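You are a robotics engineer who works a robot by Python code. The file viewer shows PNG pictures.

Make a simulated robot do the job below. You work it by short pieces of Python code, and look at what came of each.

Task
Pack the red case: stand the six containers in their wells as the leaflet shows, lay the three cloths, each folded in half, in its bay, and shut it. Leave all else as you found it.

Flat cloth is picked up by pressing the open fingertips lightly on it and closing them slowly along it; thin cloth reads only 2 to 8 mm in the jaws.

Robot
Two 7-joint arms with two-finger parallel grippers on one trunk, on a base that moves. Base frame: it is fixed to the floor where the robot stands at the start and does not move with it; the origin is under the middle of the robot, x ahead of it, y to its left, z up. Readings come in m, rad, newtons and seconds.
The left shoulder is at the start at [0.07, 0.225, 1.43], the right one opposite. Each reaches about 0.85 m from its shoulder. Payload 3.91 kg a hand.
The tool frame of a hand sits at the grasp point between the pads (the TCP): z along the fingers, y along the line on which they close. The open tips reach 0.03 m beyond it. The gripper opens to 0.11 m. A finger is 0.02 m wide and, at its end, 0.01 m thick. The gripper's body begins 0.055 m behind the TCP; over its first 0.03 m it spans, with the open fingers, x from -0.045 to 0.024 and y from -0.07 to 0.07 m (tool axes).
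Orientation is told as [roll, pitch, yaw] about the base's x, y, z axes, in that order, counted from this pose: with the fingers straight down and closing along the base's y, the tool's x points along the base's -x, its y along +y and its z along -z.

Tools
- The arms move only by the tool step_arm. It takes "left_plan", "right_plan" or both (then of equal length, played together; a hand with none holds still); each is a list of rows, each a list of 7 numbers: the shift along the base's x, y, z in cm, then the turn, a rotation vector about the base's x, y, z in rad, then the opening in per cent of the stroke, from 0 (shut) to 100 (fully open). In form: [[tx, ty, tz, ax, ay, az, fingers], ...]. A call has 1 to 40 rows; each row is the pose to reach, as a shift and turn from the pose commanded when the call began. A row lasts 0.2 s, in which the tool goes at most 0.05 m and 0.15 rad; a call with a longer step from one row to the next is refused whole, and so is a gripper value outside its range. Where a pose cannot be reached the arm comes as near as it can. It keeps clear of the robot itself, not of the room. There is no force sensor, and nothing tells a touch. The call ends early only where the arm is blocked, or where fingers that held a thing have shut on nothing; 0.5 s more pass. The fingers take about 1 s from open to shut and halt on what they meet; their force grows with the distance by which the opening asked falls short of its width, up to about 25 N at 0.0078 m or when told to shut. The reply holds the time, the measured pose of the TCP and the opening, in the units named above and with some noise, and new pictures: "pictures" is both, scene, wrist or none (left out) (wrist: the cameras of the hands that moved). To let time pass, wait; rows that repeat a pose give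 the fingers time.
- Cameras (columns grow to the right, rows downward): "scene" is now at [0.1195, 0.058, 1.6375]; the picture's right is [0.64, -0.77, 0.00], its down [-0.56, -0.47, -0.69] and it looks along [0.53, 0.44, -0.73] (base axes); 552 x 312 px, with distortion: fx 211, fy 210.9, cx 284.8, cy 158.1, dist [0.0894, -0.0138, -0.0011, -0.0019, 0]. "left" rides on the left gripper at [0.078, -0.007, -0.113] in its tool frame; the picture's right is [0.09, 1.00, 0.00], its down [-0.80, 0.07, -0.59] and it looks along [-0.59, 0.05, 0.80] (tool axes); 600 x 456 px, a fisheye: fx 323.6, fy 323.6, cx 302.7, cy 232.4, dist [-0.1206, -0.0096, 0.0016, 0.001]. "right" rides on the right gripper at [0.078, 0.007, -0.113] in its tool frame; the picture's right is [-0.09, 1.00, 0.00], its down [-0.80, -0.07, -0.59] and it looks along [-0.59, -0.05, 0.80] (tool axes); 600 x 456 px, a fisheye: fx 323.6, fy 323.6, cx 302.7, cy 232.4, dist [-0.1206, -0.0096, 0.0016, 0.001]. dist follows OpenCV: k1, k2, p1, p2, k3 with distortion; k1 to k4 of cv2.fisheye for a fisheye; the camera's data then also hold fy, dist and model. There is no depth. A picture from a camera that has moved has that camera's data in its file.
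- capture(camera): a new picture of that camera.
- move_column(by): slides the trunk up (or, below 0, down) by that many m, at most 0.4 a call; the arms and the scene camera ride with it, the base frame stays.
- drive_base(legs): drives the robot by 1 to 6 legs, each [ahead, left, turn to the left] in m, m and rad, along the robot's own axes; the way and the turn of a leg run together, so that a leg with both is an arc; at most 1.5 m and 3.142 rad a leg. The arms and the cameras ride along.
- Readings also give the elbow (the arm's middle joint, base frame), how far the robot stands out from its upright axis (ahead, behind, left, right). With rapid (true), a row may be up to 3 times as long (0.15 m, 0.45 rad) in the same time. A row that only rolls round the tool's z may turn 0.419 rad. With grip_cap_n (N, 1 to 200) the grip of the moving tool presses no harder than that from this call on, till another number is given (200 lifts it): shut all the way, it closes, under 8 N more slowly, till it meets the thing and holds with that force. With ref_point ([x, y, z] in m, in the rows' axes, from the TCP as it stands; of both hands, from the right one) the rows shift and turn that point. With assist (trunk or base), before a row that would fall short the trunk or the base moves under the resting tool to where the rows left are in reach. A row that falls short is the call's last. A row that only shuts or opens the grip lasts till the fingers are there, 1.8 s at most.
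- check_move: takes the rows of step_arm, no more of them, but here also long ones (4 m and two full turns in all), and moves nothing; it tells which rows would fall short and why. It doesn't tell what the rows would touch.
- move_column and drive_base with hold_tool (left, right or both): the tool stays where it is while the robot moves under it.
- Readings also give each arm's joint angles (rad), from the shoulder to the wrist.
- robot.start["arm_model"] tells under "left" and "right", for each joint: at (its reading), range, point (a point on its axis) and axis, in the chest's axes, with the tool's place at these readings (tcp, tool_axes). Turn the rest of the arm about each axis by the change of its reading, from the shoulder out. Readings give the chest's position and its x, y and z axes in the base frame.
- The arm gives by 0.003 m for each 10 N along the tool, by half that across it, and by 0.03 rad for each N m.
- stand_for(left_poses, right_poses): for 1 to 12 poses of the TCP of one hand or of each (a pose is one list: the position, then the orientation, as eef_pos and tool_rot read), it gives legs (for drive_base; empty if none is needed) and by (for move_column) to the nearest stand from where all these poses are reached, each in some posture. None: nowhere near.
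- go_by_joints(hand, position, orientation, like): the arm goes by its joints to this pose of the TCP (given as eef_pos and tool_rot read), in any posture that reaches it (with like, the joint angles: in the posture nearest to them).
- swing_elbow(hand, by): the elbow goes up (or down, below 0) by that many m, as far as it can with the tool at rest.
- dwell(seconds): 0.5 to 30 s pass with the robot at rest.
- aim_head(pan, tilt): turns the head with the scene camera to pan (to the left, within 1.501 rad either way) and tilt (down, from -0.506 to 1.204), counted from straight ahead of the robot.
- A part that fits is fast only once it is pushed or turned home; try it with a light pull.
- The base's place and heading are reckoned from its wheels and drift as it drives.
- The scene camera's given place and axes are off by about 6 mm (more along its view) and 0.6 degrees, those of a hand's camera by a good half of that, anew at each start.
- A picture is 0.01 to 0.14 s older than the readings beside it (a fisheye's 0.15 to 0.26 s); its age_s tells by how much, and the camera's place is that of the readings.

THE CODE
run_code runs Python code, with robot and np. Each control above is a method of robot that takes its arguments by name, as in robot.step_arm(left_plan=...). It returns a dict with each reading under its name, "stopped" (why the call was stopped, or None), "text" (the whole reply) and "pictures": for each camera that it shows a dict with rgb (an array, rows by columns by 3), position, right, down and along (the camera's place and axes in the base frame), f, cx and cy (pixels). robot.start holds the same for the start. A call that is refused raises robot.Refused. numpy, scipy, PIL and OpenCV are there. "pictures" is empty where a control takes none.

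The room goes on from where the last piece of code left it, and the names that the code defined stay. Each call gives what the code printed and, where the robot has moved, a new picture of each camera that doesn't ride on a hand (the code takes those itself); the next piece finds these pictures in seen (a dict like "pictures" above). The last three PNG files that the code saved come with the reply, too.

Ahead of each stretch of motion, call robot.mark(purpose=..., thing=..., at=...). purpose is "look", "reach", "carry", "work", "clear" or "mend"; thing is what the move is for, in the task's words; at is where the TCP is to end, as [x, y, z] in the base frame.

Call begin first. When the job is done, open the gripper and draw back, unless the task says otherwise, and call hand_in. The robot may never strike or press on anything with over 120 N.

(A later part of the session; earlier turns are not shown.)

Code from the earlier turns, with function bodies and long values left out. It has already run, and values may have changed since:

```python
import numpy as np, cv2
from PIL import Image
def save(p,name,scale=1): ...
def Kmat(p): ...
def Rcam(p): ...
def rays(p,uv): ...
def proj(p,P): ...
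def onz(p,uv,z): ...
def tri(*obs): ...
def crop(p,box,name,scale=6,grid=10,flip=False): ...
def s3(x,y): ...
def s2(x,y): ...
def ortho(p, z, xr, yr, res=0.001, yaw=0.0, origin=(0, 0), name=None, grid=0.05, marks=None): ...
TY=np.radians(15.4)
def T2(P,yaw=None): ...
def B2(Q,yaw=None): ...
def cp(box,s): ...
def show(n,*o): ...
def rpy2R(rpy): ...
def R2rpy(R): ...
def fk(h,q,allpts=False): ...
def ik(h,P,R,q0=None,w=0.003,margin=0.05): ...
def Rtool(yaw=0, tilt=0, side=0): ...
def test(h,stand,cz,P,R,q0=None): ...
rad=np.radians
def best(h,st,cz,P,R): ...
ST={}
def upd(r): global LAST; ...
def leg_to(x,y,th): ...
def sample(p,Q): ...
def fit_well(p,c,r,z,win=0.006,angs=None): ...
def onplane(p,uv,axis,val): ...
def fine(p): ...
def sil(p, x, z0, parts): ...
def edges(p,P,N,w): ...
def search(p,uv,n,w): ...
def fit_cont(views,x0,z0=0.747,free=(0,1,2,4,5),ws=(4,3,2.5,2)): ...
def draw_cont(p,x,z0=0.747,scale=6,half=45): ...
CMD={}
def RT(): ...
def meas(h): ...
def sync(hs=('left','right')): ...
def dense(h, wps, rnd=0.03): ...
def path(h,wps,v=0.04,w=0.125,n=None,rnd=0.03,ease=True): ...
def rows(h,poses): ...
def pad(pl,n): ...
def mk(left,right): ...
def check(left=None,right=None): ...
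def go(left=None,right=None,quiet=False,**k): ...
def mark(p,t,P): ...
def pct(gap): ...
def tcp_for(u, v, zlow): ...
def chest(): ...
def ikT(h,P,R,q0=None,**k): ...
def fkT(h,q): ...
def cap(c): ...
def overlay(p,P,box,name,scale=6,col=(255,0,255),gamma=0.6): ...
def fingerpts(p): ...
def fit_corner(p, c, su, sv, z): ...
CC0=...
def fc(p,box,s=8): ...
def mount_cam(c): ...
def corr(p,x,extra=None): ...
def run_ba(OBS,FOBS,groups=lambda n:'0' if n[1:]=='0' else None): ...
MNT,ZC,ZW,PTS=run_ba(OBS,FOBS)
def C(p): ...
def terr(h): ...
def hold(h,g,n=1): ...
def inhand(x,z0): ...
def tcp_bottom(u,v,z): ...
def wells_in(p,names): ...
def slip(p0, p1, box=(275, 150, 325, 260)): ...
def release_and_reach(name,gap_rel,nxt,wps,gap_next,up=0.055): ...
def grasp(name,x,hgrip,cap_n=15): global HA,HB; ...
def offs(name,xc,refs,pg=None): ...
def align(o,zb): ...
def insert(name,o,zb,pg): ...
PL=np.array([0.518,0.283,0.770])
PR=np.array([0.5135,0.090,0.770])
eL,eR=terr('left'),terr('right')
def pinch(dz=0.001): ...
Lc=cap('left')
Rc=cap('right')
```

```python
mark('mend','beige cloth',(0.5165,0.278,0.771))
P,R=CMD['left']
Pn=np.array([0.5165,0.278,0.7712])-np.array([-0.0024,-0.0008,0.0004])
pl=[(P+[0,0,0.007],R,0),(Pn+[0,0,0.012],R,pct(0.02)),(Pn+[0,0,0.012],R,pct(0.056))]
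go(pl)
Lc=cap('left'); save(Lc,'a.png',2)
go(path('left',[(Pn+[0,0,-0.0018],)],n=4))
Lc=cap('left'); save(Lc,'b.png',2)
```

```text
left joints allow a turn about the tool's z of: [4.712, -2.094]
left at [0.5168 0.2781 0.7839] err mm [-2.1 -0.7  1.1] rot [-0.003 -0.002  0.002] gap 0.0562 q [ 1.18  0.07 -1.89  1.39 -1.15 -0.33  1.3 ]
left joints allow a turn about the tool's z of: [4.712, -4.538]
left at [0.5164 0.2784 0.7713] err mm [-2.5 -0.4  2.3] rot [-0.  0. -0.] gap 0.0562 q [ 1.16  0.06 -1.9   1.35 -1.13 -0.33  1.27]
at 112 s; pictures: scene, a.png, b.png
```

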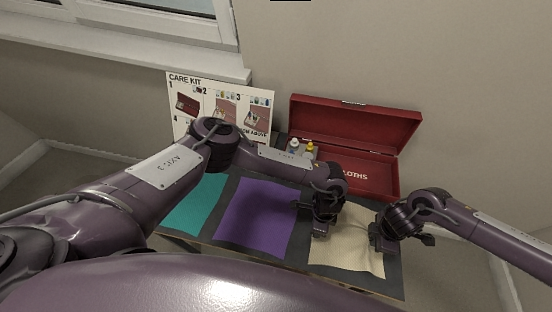

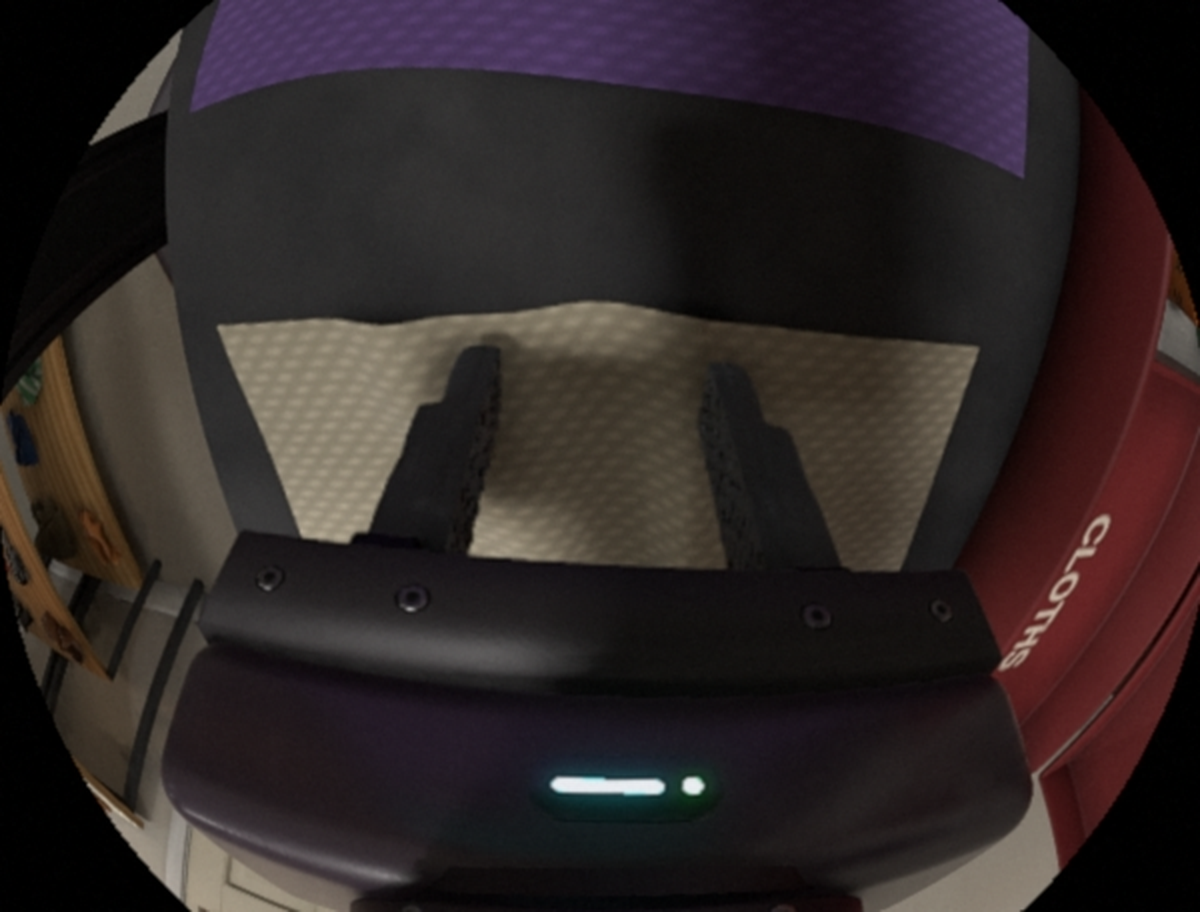

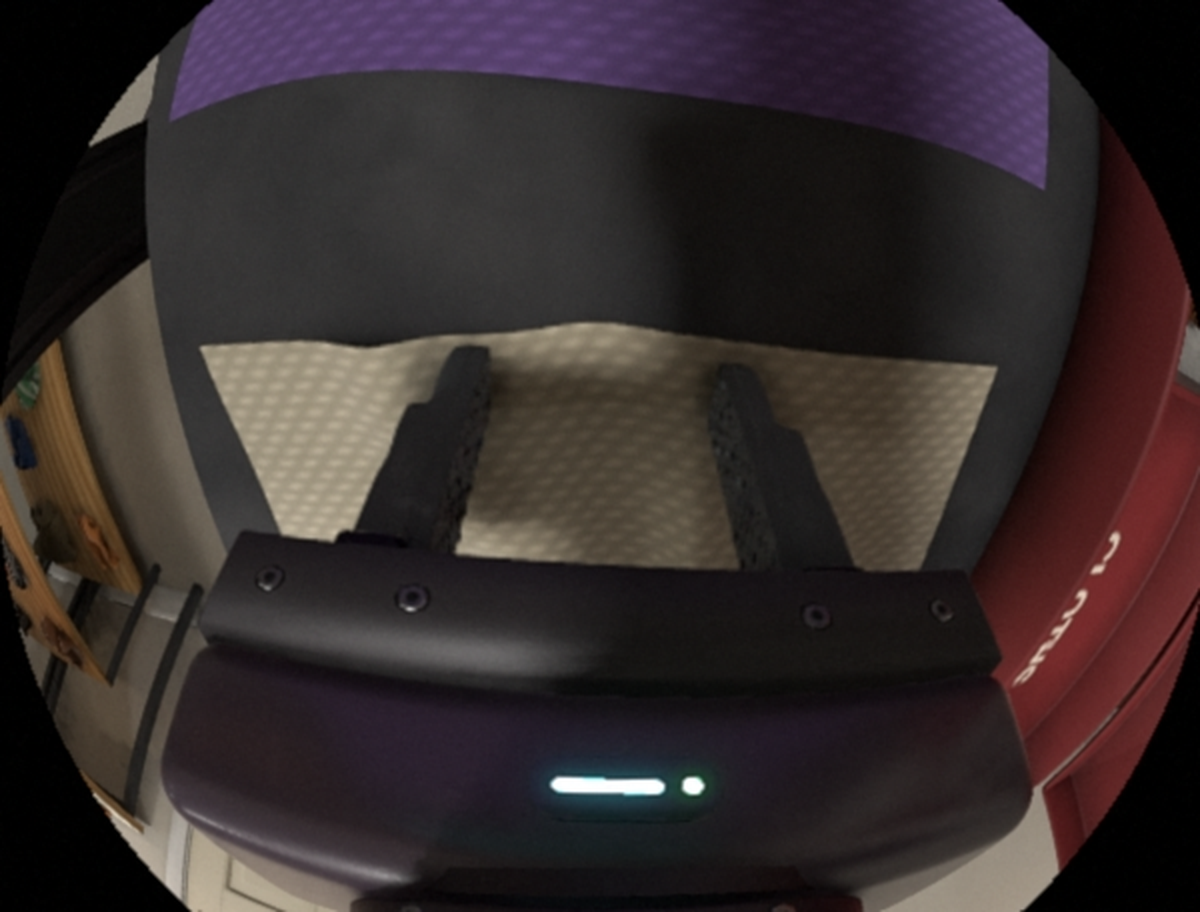

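```python
def both(Lc,Rc,z=0.740,ur=(0.36,0.68),vl=(0.20,0.38),vr=(0.02,0.20)):
    ortho(C(Lc),z,ur,vl,0.0003,TY,name='a.png',grid=0.02)
    ortho(C(Rc),z,ur,vr,0.0003,TY,name='b.png',grid=0.02)
    Image.fromarray(np.hstack([np.array(Image.open('a.png')),np.array(Image.open('b.png'))])).save('a.png')
Lc=cap('left'); Rc=cap('right'); both(Lc,Rc)
ortho(C(cap('scene')),0.740,(0.36,0.68),(0.02,0.38),0.0004,TY,name='b.png',grid=0.02)
```

```text
at 112 s; pictures: a.png, b.png
```

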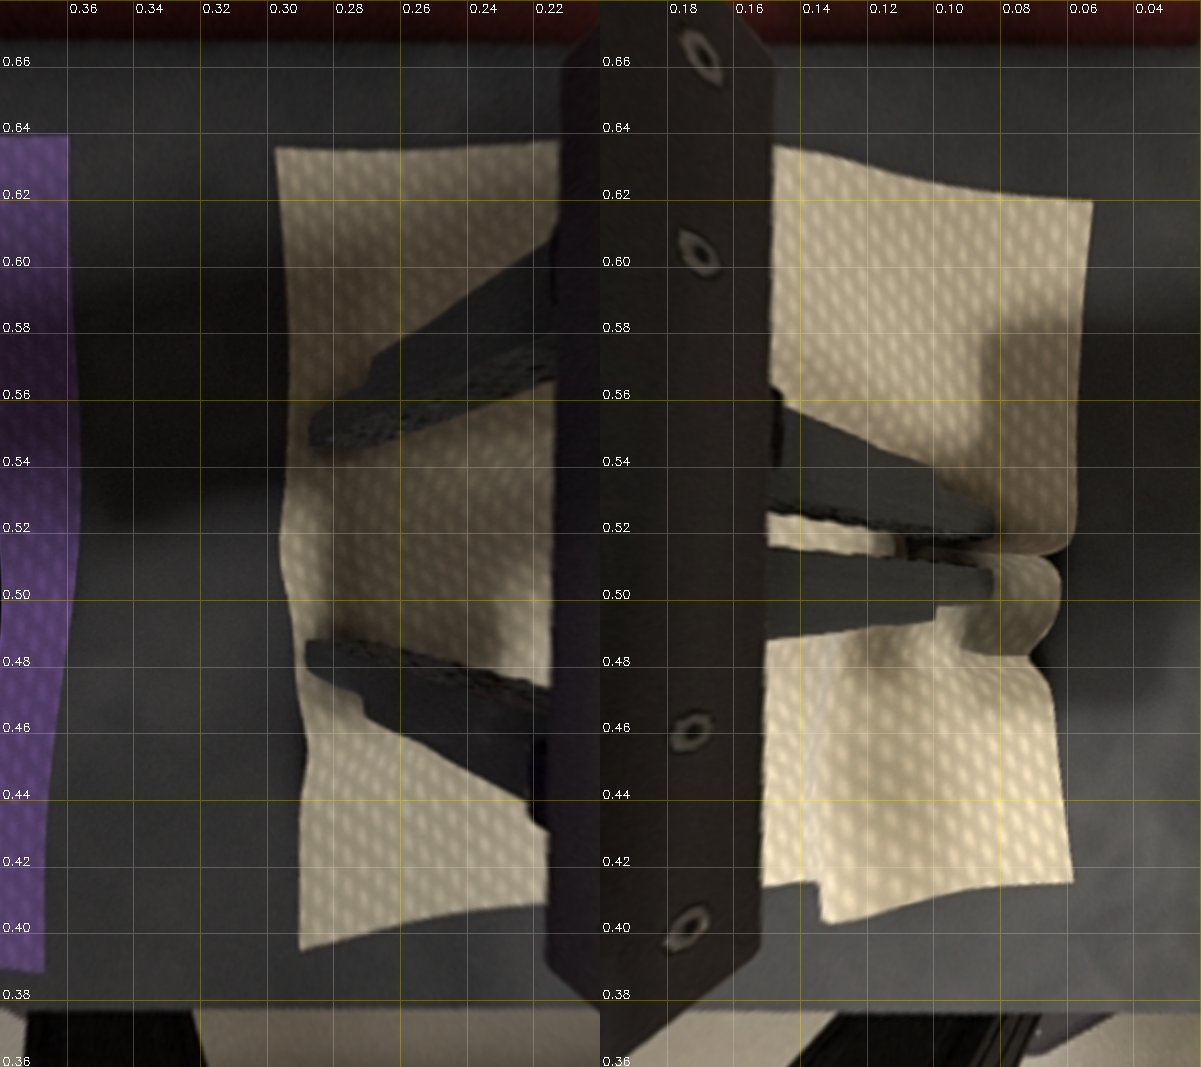

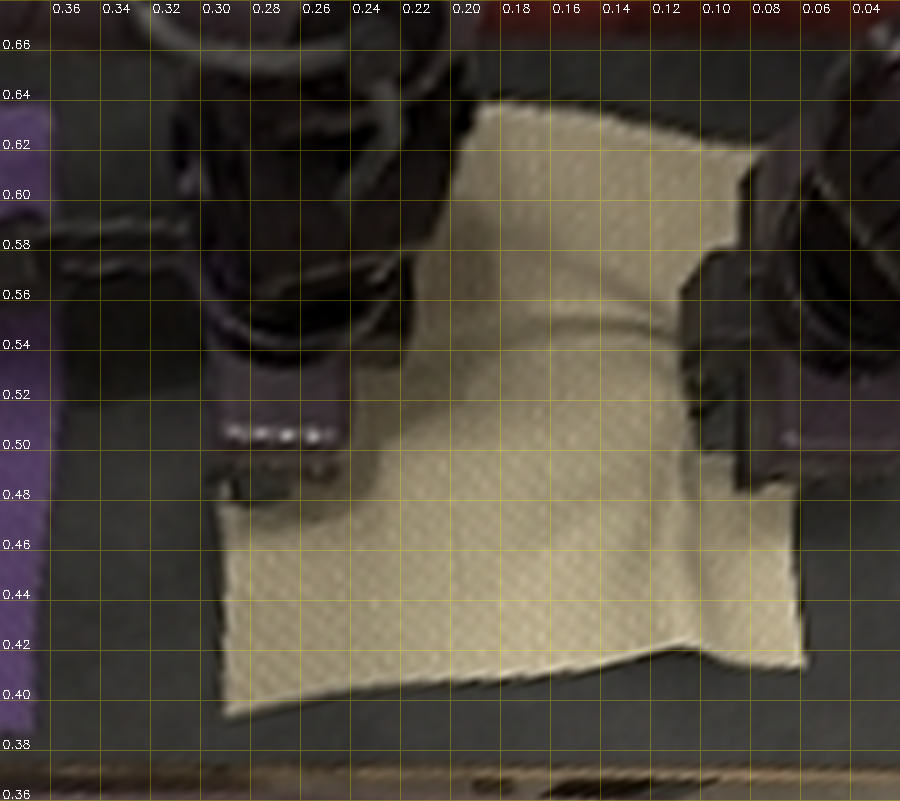

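```python
P,R=CMD['left']
go([(P,R,pct(g)) for g in (0.051,0.046,0.041,0.036,0.031,0.026,0.021,0.016,0.011,0.0)])
upd(robot.dwell(seconds=0.5)); print(ST['left_finger_gap'],ST['right_finger_gap'])
Lc=cap('left'); Rc=cap('right'); both(Lc,Rc); save(Lc,'c.png',2)
ortho(C(cap('scene')),0.740,(0.36,0.68),(0.02,0.38),0.0004,TY,name='b.png',grid=0.02)
```

```text
left joints allow a turn about the tool's z of: [4.712, -4.538]
left at [0.5164 0.2775 0.7713] err mm [-2.5 -1.3  2.3] rot [0.    0.002 0.002] gap 0.0025 q [ 1.16  0.06 -1.9   1.34 -1.13 -0.33  1.27]
0.0025 0.0072
at 122 s; pictures: scene, a.png, c.png, b.png
```

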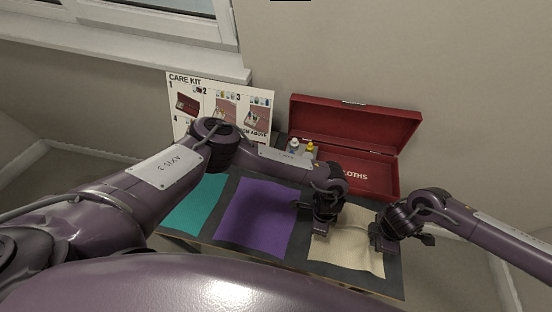

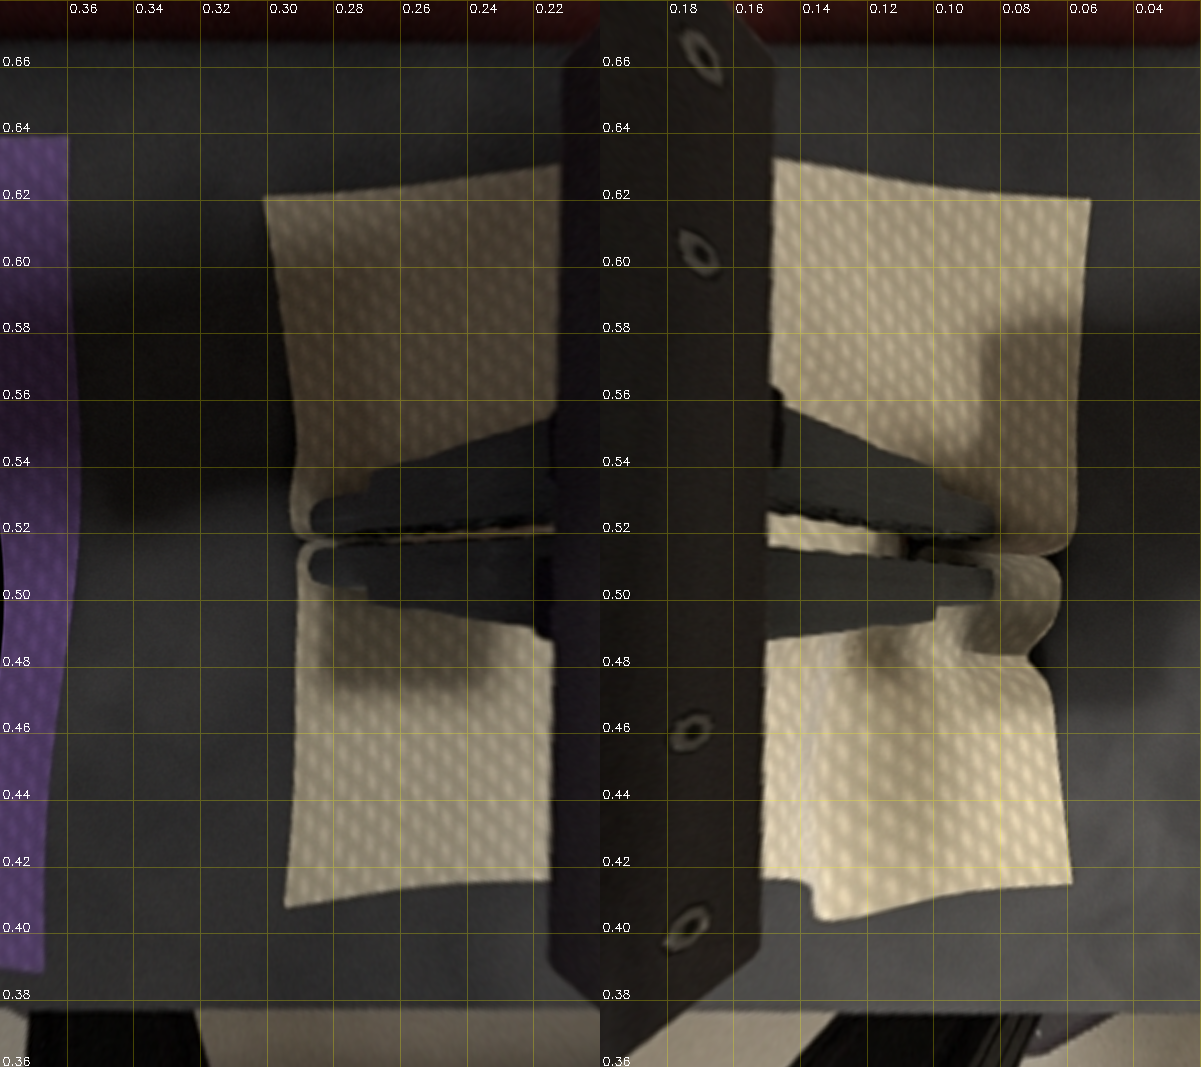

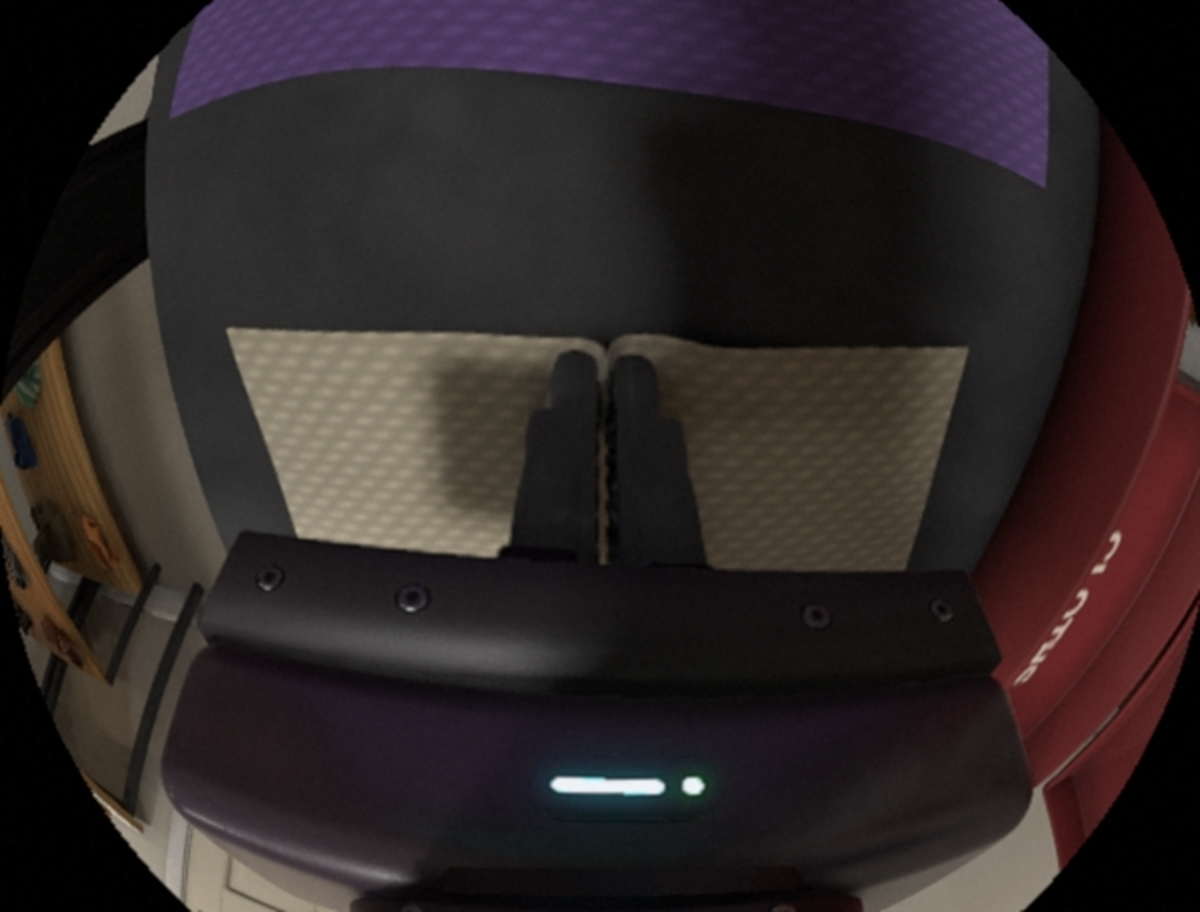

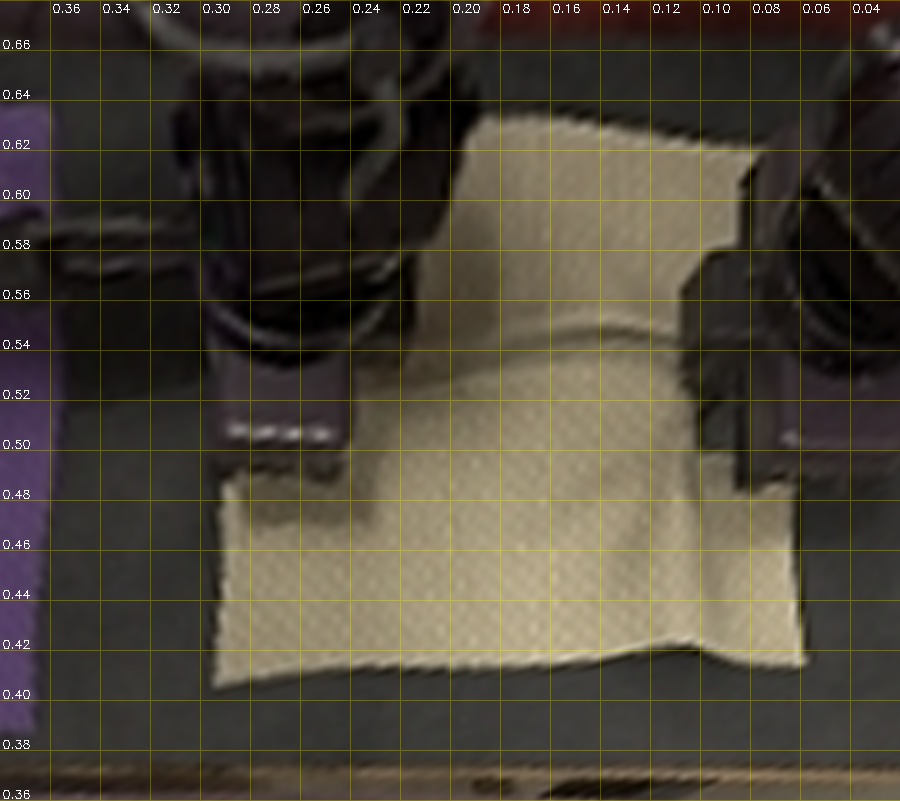

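```python
mark('carry','beige cloth',(0.72,0.275,0.785))
def tip2tcp(T,R): return np.array(T,float)-0.03*R[:,2]
RLt=lambda a:Rtool(rad(-90),rad(a)); RRt=lambda a:Rtool(rad(90),rad(a))
EL=np.array([-0.0024,-0.0008,0.0004]); ER=np.array([0,0.0005,-0.0008])
pl=path('left',[(tip2tcp((0.517,0.281,0.80),RLt(0))-EL,RLt(0)),(tip2tcp((0.55,0.283,0.915),RLt(8))-EL,RLt(8))],n=10)
pr=path('right',[(tip2tcp((0.517,0.087,0.80),RRt(0))-ER,RRt(0)),(tip2tcp((0.55,0.083,0.915),RRt(8))-ER,RRt(8))],n=10)
r=check(pl,pr)
if 'every row' in r['text']:
    go(pl,pr)
    Lc=cap('left'); Rc=cap('right'); save(Lc,'a.png',2); save(Rc,'b.png',2)
    crop(cap('scene'),(280,150,440,290),'c.png',6,grid=0)
```

```text
every row is in reach
left joints allow a turn about the tool's z of: [4.189, -1.396]
right joints allow a turn about the tool's z of: [1.92, -4.014]
left at [0.5462 0.2833 0.9448] err mm [-2.  -0.5  0.5] rot [-0.     0.006  0.   ] gap 0.0025 q [ 1.66  0.11 -1.91  1.76 -1.24 -0.11  1.65]
right at [0.5462 0.0831 0.9449] err mm [ 0.4  0.6 -0.6] rot [0.005 0.004 0.   ] gap 0.0022 q [ 1.39  1.07 -1.63  2.1  -1.35 -0.3   1.  ]
at 126 s; pictures: scene, a.png, b.png, c.png
```

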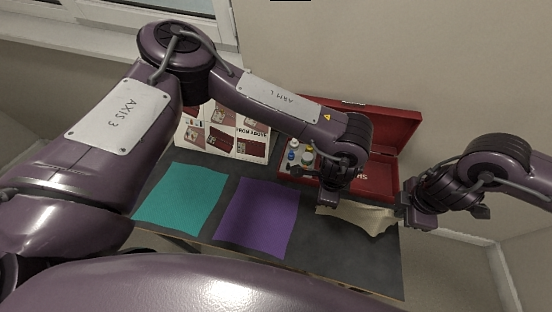

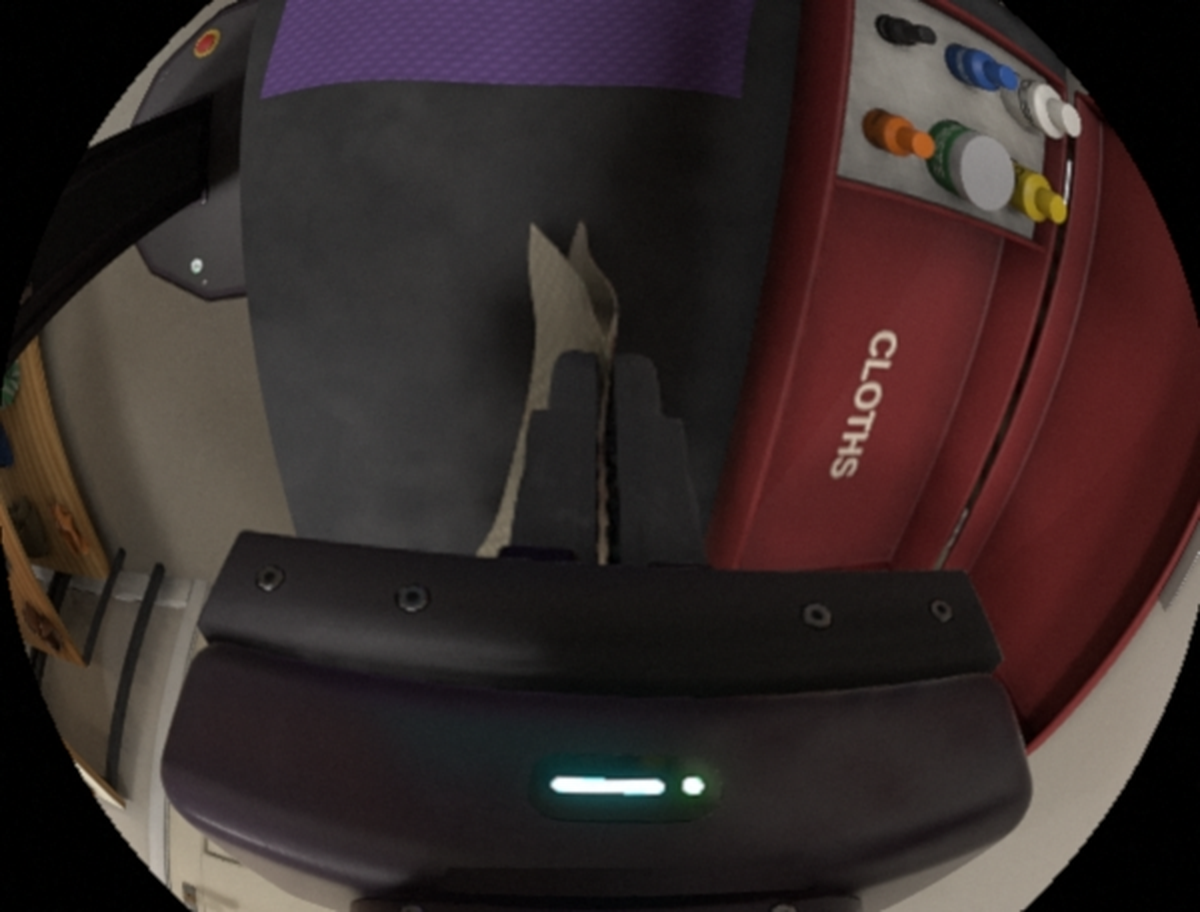

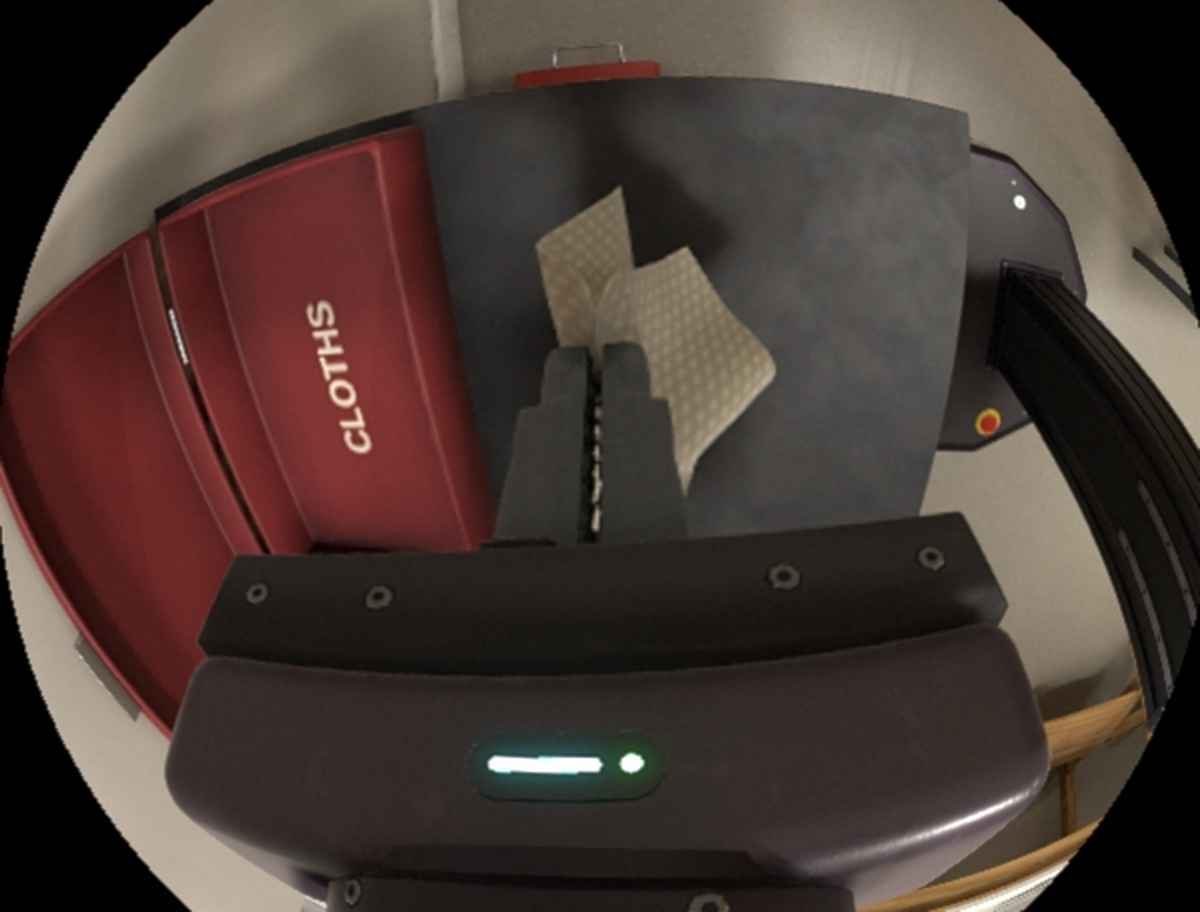

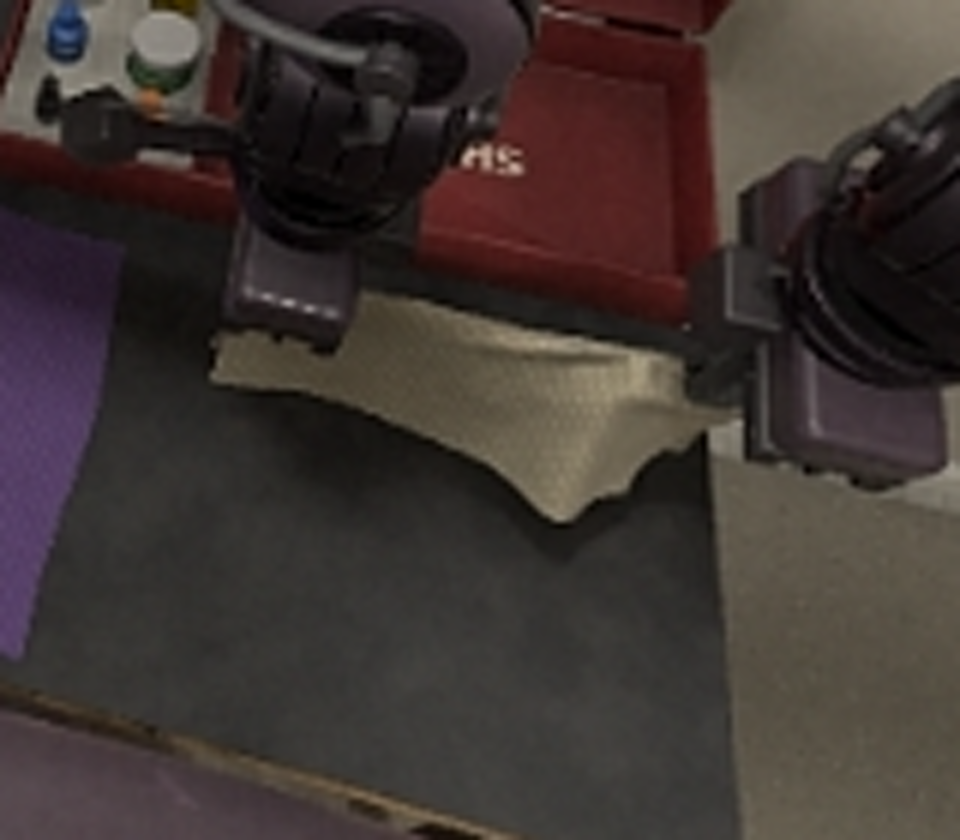

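```python
Rc=cap('right'); Lc=cap('left'); Sn=cap('scene')
crop(Rc,(240,80,410,260),'a.png',6)
crop(Sn,(305,190,415,245),'b.png',12)
crop(Lc,(230,95,350,290),'c.png',5)
```

```text
at 126 s; pictures: a.png, b.png, c.png
```

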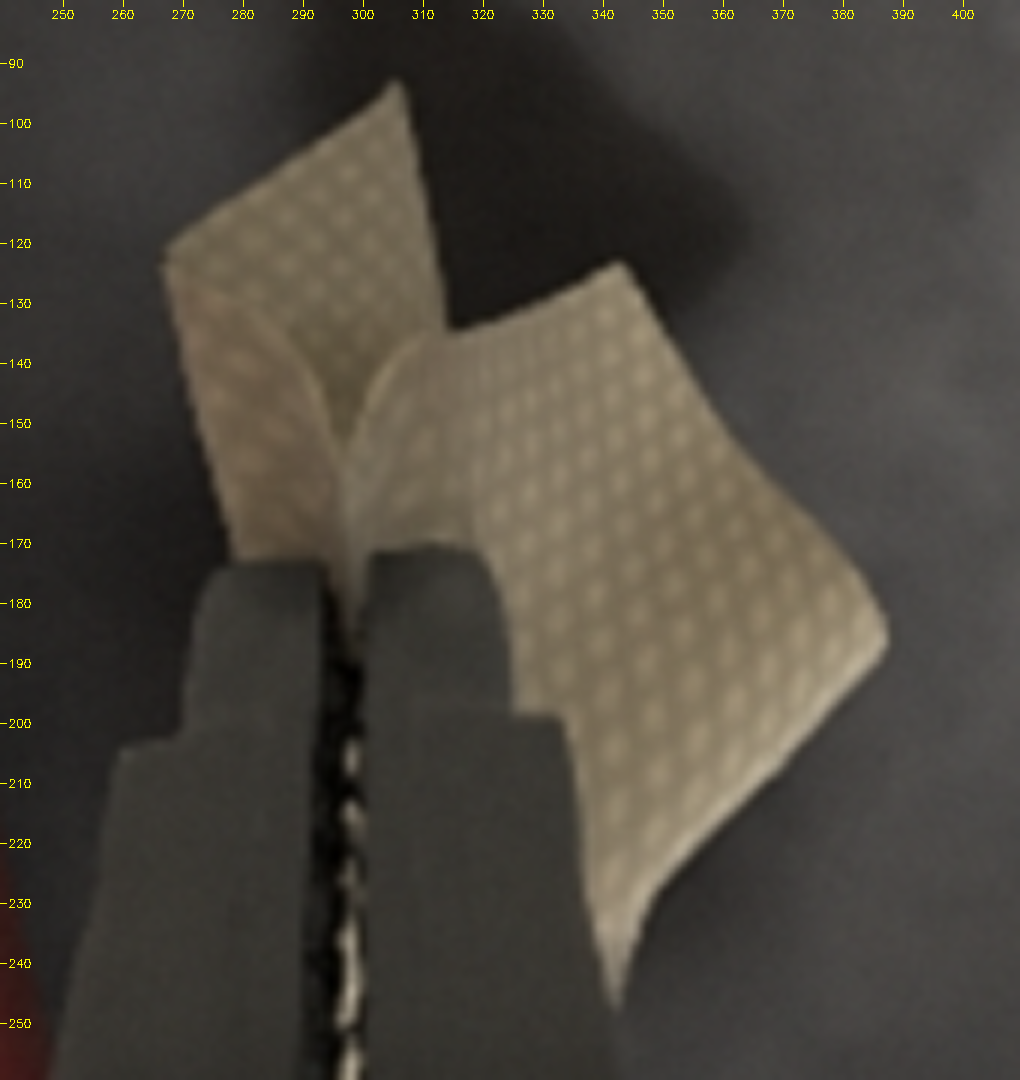

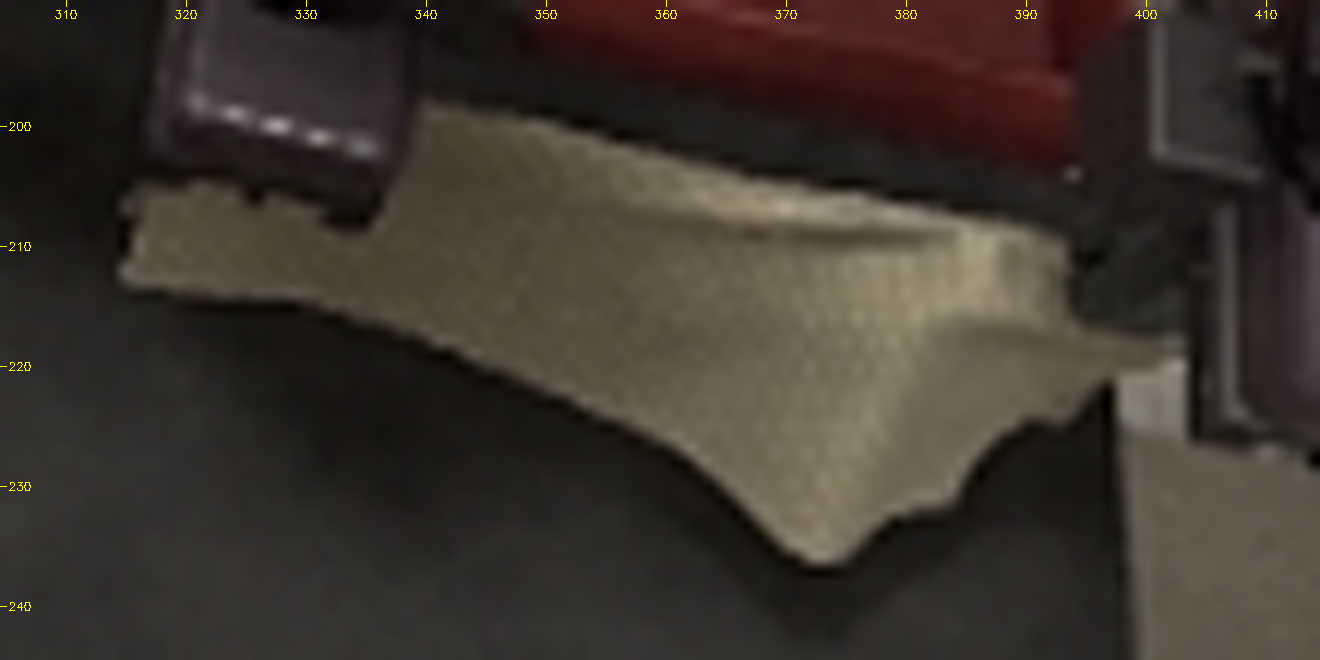

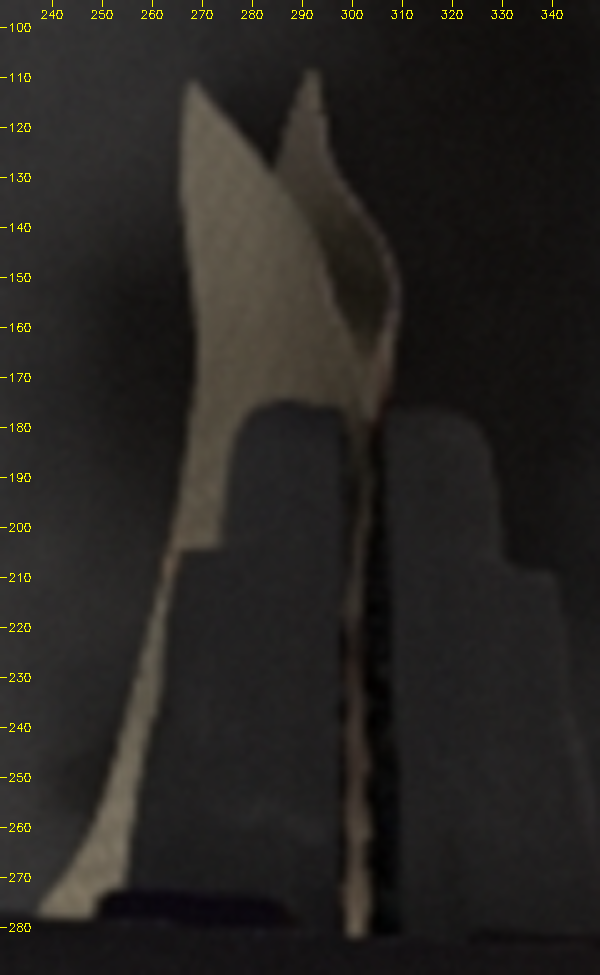

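```python
mark('work','beige cloth',CMD['left'][0])
go(path('left',[(CMD['left'][0]+[0.005,0.005,0],)],n=3),path('right',[(CMD['right'][0]+[0.005,-0.006,0],)],n=3))
upd(robot.dwell(seconds=0.5))
Rc=cap('right'); Lc=cap('left'); Sn=cap('scene')
crop(Rc,(240,80,410,260),'a.png',5)
crop(Sn,(305,185,415,245),'b.png',10)
crop(Lc,(230,95,350,290),'c.png',4)
```

```text
left joints allow a turn about the tool's z of: [4.363, -1.396]
right joints allow a turn about the tool's z of: [2.094, -4.014]
left at [0.5511 0.2859 0.9452] err mm [-2.1 -2.9  0.9] rot [-0.007  0.006 -0.   ] gap 0.0025 q [ 1.66  0.12 -1.91  1.76 -1.23 -0.11  1.63]
right at [0.5508 0.0791 0.9454] err mm [-0.   2.6 -0.1] rot [ 0.009 -0.005  0.001] gap 0.0022 q [ 1.47  1.08 -1.71  2.1  -1.3  -0.28  0.98]
at 127 s; pictures: scene, a.png, b.png, c.png
```

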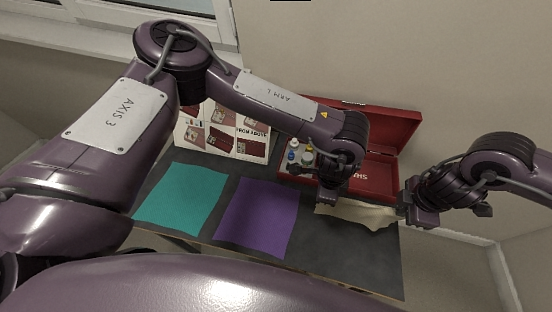

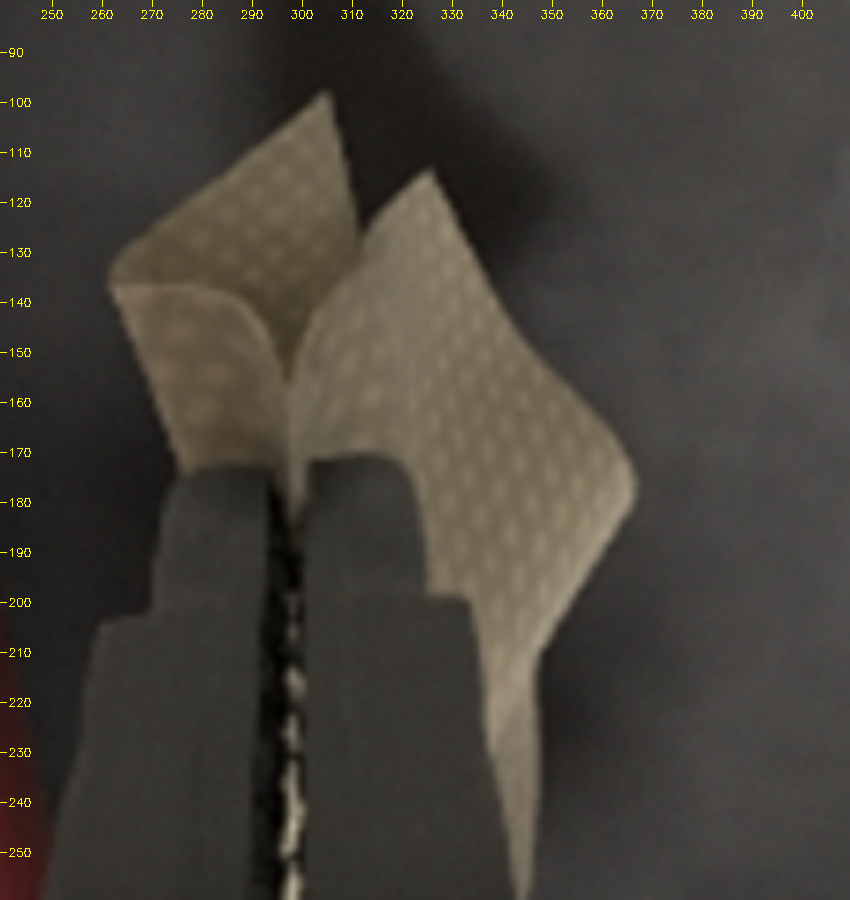

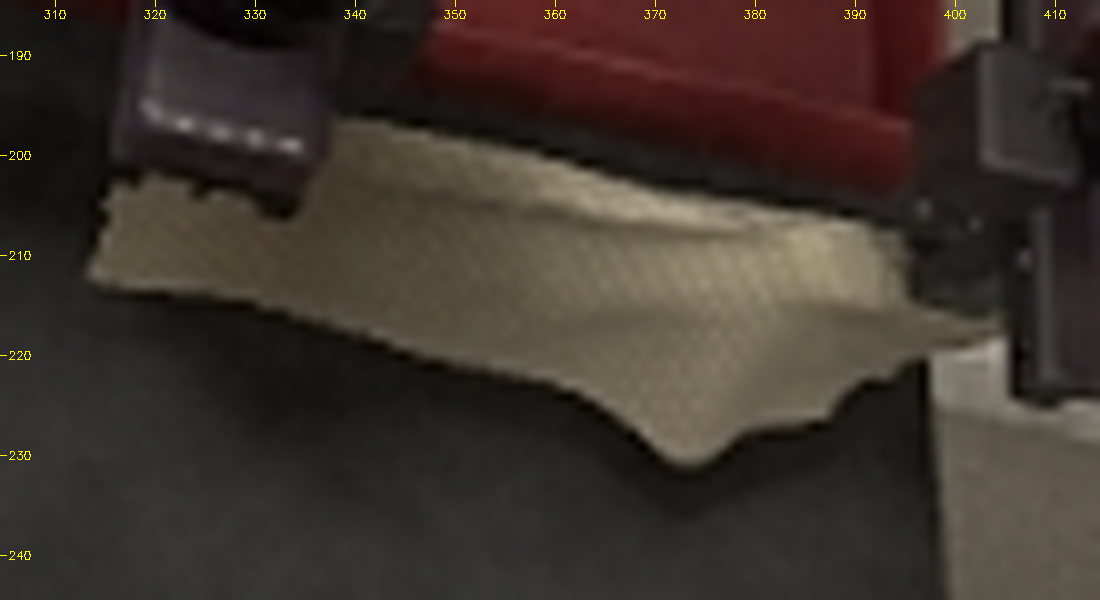

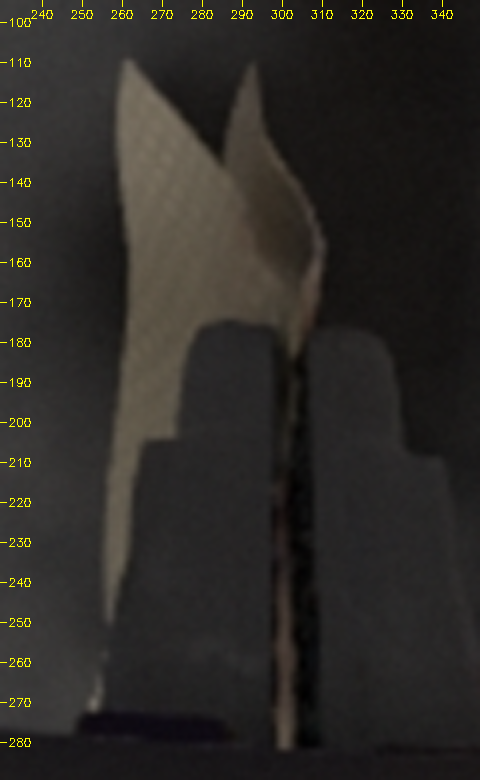

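```python
C_,A_=chest(); print(C_)
for dz in (0,-0.06,-0.10,-0.14):
  for tilt in (12,18,24):
    out=[]
    for h,v,Rf in (('left',0.284,RLt),('right',0.078,RRt)):
        for T in ((0.825,v,0.755),(0.58,v,0.865)):
            R=Rf(tilt); q,e=ik(h,A_.T@(tip2tcp(T,R)-C_-[0,0,dz]),A_.T@R,ST[h+'_joint angles'],margin=0.03); out.append('%s q2 %.2f q4 %.2f q5 %.2f e %.4f'%(h[0],q[1],q[3],q[4],e))
    print(dz,tilt,' | '.join(out))
```

```text
[0.1456 0.3171 1.2822]
0 12 l q2 -0.34 q4 0.13 q5 -0.03 e 0.0269 | l q2 0.08 q4 1.64 q5 -1.12 e 0.0000 | r q2 0.05 q4 0.29 q5 -0.58 e 0.0014 | r q2 1.01 q4 1.96 q5 -1.12 e 0.0000
0 18 l q2 -0.34 q4 0.13 q5 -0.06 e 0.0151 | l q2 0.07 q4 1.70 q5 -1.12 e 0.0000 | r q2 0.22 q4 0.53 q5 -0.70 e 0.0004 | r q2 1.07 q4 2.04 q5 -1.02 e 0.0000
0 24 l q2 -0.32 q4 0.14 q5 -0.18 e 0.0052 | l q2 0.04 q4 1.74 q5 -1.12 e 0.0000 | r q2 0.35 q4 0.74 q5 -0.62 e 0.0002 | r q2 1.12 q4 2.10 q5 -0.88 e 0.0001
-0.06 12 l q2 -0.34 q4 0.13 q5 -0.12 e 0.0069 | l q2 0.12 q4 1.73 q5 -1.23 e 0.0000 | r q2 0.21 q4 0.56 q5 -0.87 e 0.0005 | r q2 1.05 q4 2.06 q5 -1.29 e 0.0000
-0.06 18 l q2 -0.29 q4 0.16 q5 -0.55 e 0.0017 | l q2 0.10 q4 1.79 q5 -1.23 e 0.0000 | r q2 0.37 q4 0.78 q5 -0.85 e 0.0002 | r q2 1.10 q4 2.14 q5 -1.21 e 0.0000
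-0.06 24 l q2 -0.35 q4 0.43 q5 -0.70 e 0.0005 | l q2 0.08 q4 1.84 q5 -1.24 e 0.0000 | r q2 0.47 q4 0.95 q5 -0.74 e 0.0001 | r q2 1.16 q4 2.21 q5 -1.11 e 0.0000
-0.1 12 l q2 -0.37 q4 0.30 q5 -0.82 e 0.0142 | l q2 0.14 q4 1.77 q5 -1.29 e 0.0000 | r q2 0.29 q4 0.67 q5 -0.99 e 0.0004 | r q2 1.06 q4 2.10 q5 -1.39 e 0.0000
-0.1 18 l q2 -0.37 q4 0.36 q5 -0.80 e 0.0013 | l q2 0.13 q4 1.83 q5 -1.29 e 0.0000 | r q2 0.43 q4 0.89 q5 -0.93 e 0.0002 | r q2 1.11 q4 2.19 q5 -1.32 e 0.0000
-0.1 24 l q2 -0.26 q4 0.60 q5 -0.80 e 0.0003 | l q2 0.10 q4 1.89 q5 -1.30 e 0.0000 | r q2 0.53 q4 1.05 q5 -0.83 e 0.0001 | r q2 1.17 q4 2.26 q5 -1.25 e 0.0000
-0.14 12 l q2 -0.37 q4 0.35 q5 -0.87 e 0.0079 | l q2 0.16 q4 1.79 q5 -1.35 e 0.0000 | r q2 0.34 q4 0.76 q5 -1.08 e 0.0003 | r q2 1.06 q4 2.13 q5 -1.44 e 0.0000
-0.14 18 l q2 -0.31 q4 0.56 q5 -0.82 e 0.0004 | l q2 0.15 q4 1.86 q5 -1.35 e 0.0000 | r q2 0.47 q4 0.97 q5 -1.01 e 0.0002 | r q2 1.12 q4 2.22 q5 -1.42 e 0.0000
-0.14 24 l q2 -0.20 q4 0.72 q5 -0.87 e 0.0002 | l q2 0.12 q4 1.92 q5 -1.36 e 0.0000 | r q2 0.57 q4 1.13 q5 -0.91 e 0.0001 | r q2 1.17 q4 2.30 q5 -1.36 e 0.0000
at 127 s; pictures: none, as the robot has not moved
```

```python
print('mast foot',T2(onz(C(Rc),[s2(1003,262),s2(990,365)],0.2)),T2(onz(C(Rc),[s2(1003,262),s2(990,365)],0.15)))
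for du,dv,dz in ((0.06,0,0),(0.06,0,-0.04),(0.06,0,-0.07),(0.07,-0.015,-0.04)):
    print(du,dv,dz)
    for nm,h,T,R in (('bay','left',(0.825,0.284,0.755),RLt(15)),('bay','right',(0.825,0.078,0.755),RRt(15)),('purple','left',(0.517,0.59,0.74),RLt(0)),('purple','right',(0.513,0.385,0.74),RRt(0)),
                     ('purple up','left',(0.55,0.59,0.87),RLt(5)),('purple up','right',(0.55,0.385,0.87),RRt(5)),('before','left',(0.58,0.284,0.87),RLt(8)),('before','right',(0.58,0.078,0.87),RRt(8))):
        q,e=ik(h,A_.T@(tip2tcp(T,R)-C_-[du,dv,dz]),A_.T@R,ST[h+'_joint angles'],margin=0.03); print('   ',nm,h,q.round(2),round(e,4))
```

```text
mast foot [[0.0627 0.2523 0.2   ]
 [0.0593 0.4363 0.2   ]] [[0.0357 0.2671 0.15  ]
 [0.032  0.4619 0.15  ]]
0.06 0 0
    bay left [ 1.09 -0.3  -1.46  0.17 -0.87 -0.4   0.29] 0.0018
    bay right [ 1.25  0.46 -1.9   0.94 -0.8  -0.1   0.52] 0.0002
    purple left [ 1.51  0.92 -2.5   1.92 -0.63 -0.32  0.86] 0.0001
    purple right [ 1.02 -0.01 -1.82  1.38 -1.23 -0.5   1.37] 0.0001
    purple up left [ 1.68  1.23 -2.18  2.19 -1.07 -0.32  0.89] 0.0001
    purple up right [ 1.33  0.   -1.73  1.65 -1.44 -0.34  1.64] 0.0001
    before left [ 1.57  0.09 -1.98  1.78 -1.18 -0.22  1.69] 0.0
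    before right [ 1.36  1.09 -1.79  2.12 -1.2  -0.41  0.97] 0.0
0.06 0 -0.04
    bay left [ 1.39 -0.26 -2.35  0.62 -0.83  0.21  1.15] 0.0003
    bay right [ 1.32  0.53 -1.86  1.06 -0.88 -0.14  0.54] 0.0001
    purple left [ 1.58  1.03 -2.43  2.03 -0.77 -0.33  0.86] 0.0001
    purple right [ 1.1  -0.   -1.79  1.49 -1.32 -0.45  1.48] 0.0001
    purple up left [ 1.72  1.29 -2.07  2.26 -1.22 -0.26  0.94] 0.0001
    purple up right [ 1.47 -0.01 -1.74  1.72 -1.44 -0.21  1.72] 0.0001
    before left [ 1.65  0.11 -1.91  1.85 -1.25 -0.15  1.73] 0.0
    before right [ 1.45  1.11 -1.73  2.19 -1.31 -0.33  1.04] 0.0
0.06 0 -0.07
    bay left [ 1.47 -0.2  -2.26  0.74 -0.88  0.16  1.14] 0.0002
    bay right [ 1.37  0.57 -1.83  1.14 -0.95 -0.15  0.56] 0.0001
    purple left [ 1.62  1.12 -2.35  2.1  -0.89 -0.33  0.87] 0.0001
    purple right [ 1.16  0.   -1.77  1.57 -1.37 -0.41  1.56] 0.0001
    purple up left [ 1.76  1.31 -1.99  2.31 -1.31 -0.19  0.98] 0.0001
    purple up right [ 1.57 -0.01 -1.73  1.77 -1.44 -0.12  1.77] 0.0001
    before left [ 1.7   0.13 -1.86  1.88 -1.29 -0.1   1.75] 0.0
    before right [ 1.51  1.13 -1.69  2.24 -1.38 -0.26  1.08] 0.0
0.07 -0.015 -0.04
    bay left [ 1.42 -0.16 -2.27  0.77 -0.84  0.11  1.13] 0.0002
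    bay right [ 1.32  0.53 -1.85  1.12 -0.89 -0.18  0.58] 0.0001
    purple left [ 1.58  1.11 -2.44  2.04 -0.77 -0.34  0.8 ] 0.0002
    purple right [ 1.09 -0.05 -1.8   1.46 -1.32 -0.46  1.51] 0.0001
    purple up left [ 1.7   1.37 -2.04  2.28 -1.23 -0.27  0.87] 0.0001
    purple up right [ 1.47 -0.06 -1.75  1.7  -1.44 -0.21  1.76] 0.0001
    before left [ 1.65  0.16 -1.92  1.92 -1.25 -0.17  1.75] 0.0
    before right [ 1.44  1.07 -1.74  2.23 -1.32 -0.35  1.11] 0.0
at 127 s; pictures: none, as the robot has not moved
```

```python
mark('carry','beige cloth',(0.79,0.284,0.785))
def ride(f):
    # keep the commanded poses through a move of the base or trunk
    e={h:terr(h) for h in CMD}; dR={h:meas(h)[1]@CMD[h][1].T for h in CMD}
    r=upd(f())
    for h in CMD:
        m=meas(h); CMD[h]=(m[0]-e[h],dR[h].T@m[1])
    print('base',T2([*ST['robot x, y, heading'][:2],0])[:2],ST['robot x, y, heading'][2],'chest',T2(ST['chest position']),'L',meas('left')[0],'R',meas('right')[0],ST['left_finger_gap'],ST['right_finger_gap'])
    ex=[l for l in r['text'].split('\n') if not any(l.startswith(x) for x in ('time','left_','right_','trunk travel','robot x','stands','chest','head pan'))]
    if ex: print(ex)
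    return r
ride(lambda:robot.drive_base(legs=[[0.06,0,0]]))
ride(lambda:robot.move_column(by=-0.05))
Rc=cap('right'); Lc=cap('left'); Sn=cap('scene')
save(Lc,'a.png',2); save(Rc,'b.png',2)
ortho(C(Lc),0.790,(0.62,0.92),(0.2,0.5),0.0005,TY,name='c.png',grid=0.02); A=np.array(Image.open('c.png'))
ortho(C(Rc),0.790,(0.62,0.92),(-0.02,0.2),0.0005,TY,name='c.png',grid=0.02); Image.fromarray(np.hstack([A,np.array(Image.open('c.png'))])).save('c.png')
```

```text
base [0.2059 0.3191] 0.262 chest [0.2077 0.3162 1.2822] L [0.6127 0.2854 0.9448] R [0.6125 0.0786 0.9449] 0.0025 0.0022
base [0.2057 0.3191] 0.262 chest [0.2063 0.3165 1.2319] L [0.6125 0.285  0.896 ] R [0.6119 0.0795 0.8955] 0.0025 0.0022
at 131 s; pictures: scene, a.png, b.png, c.png
```

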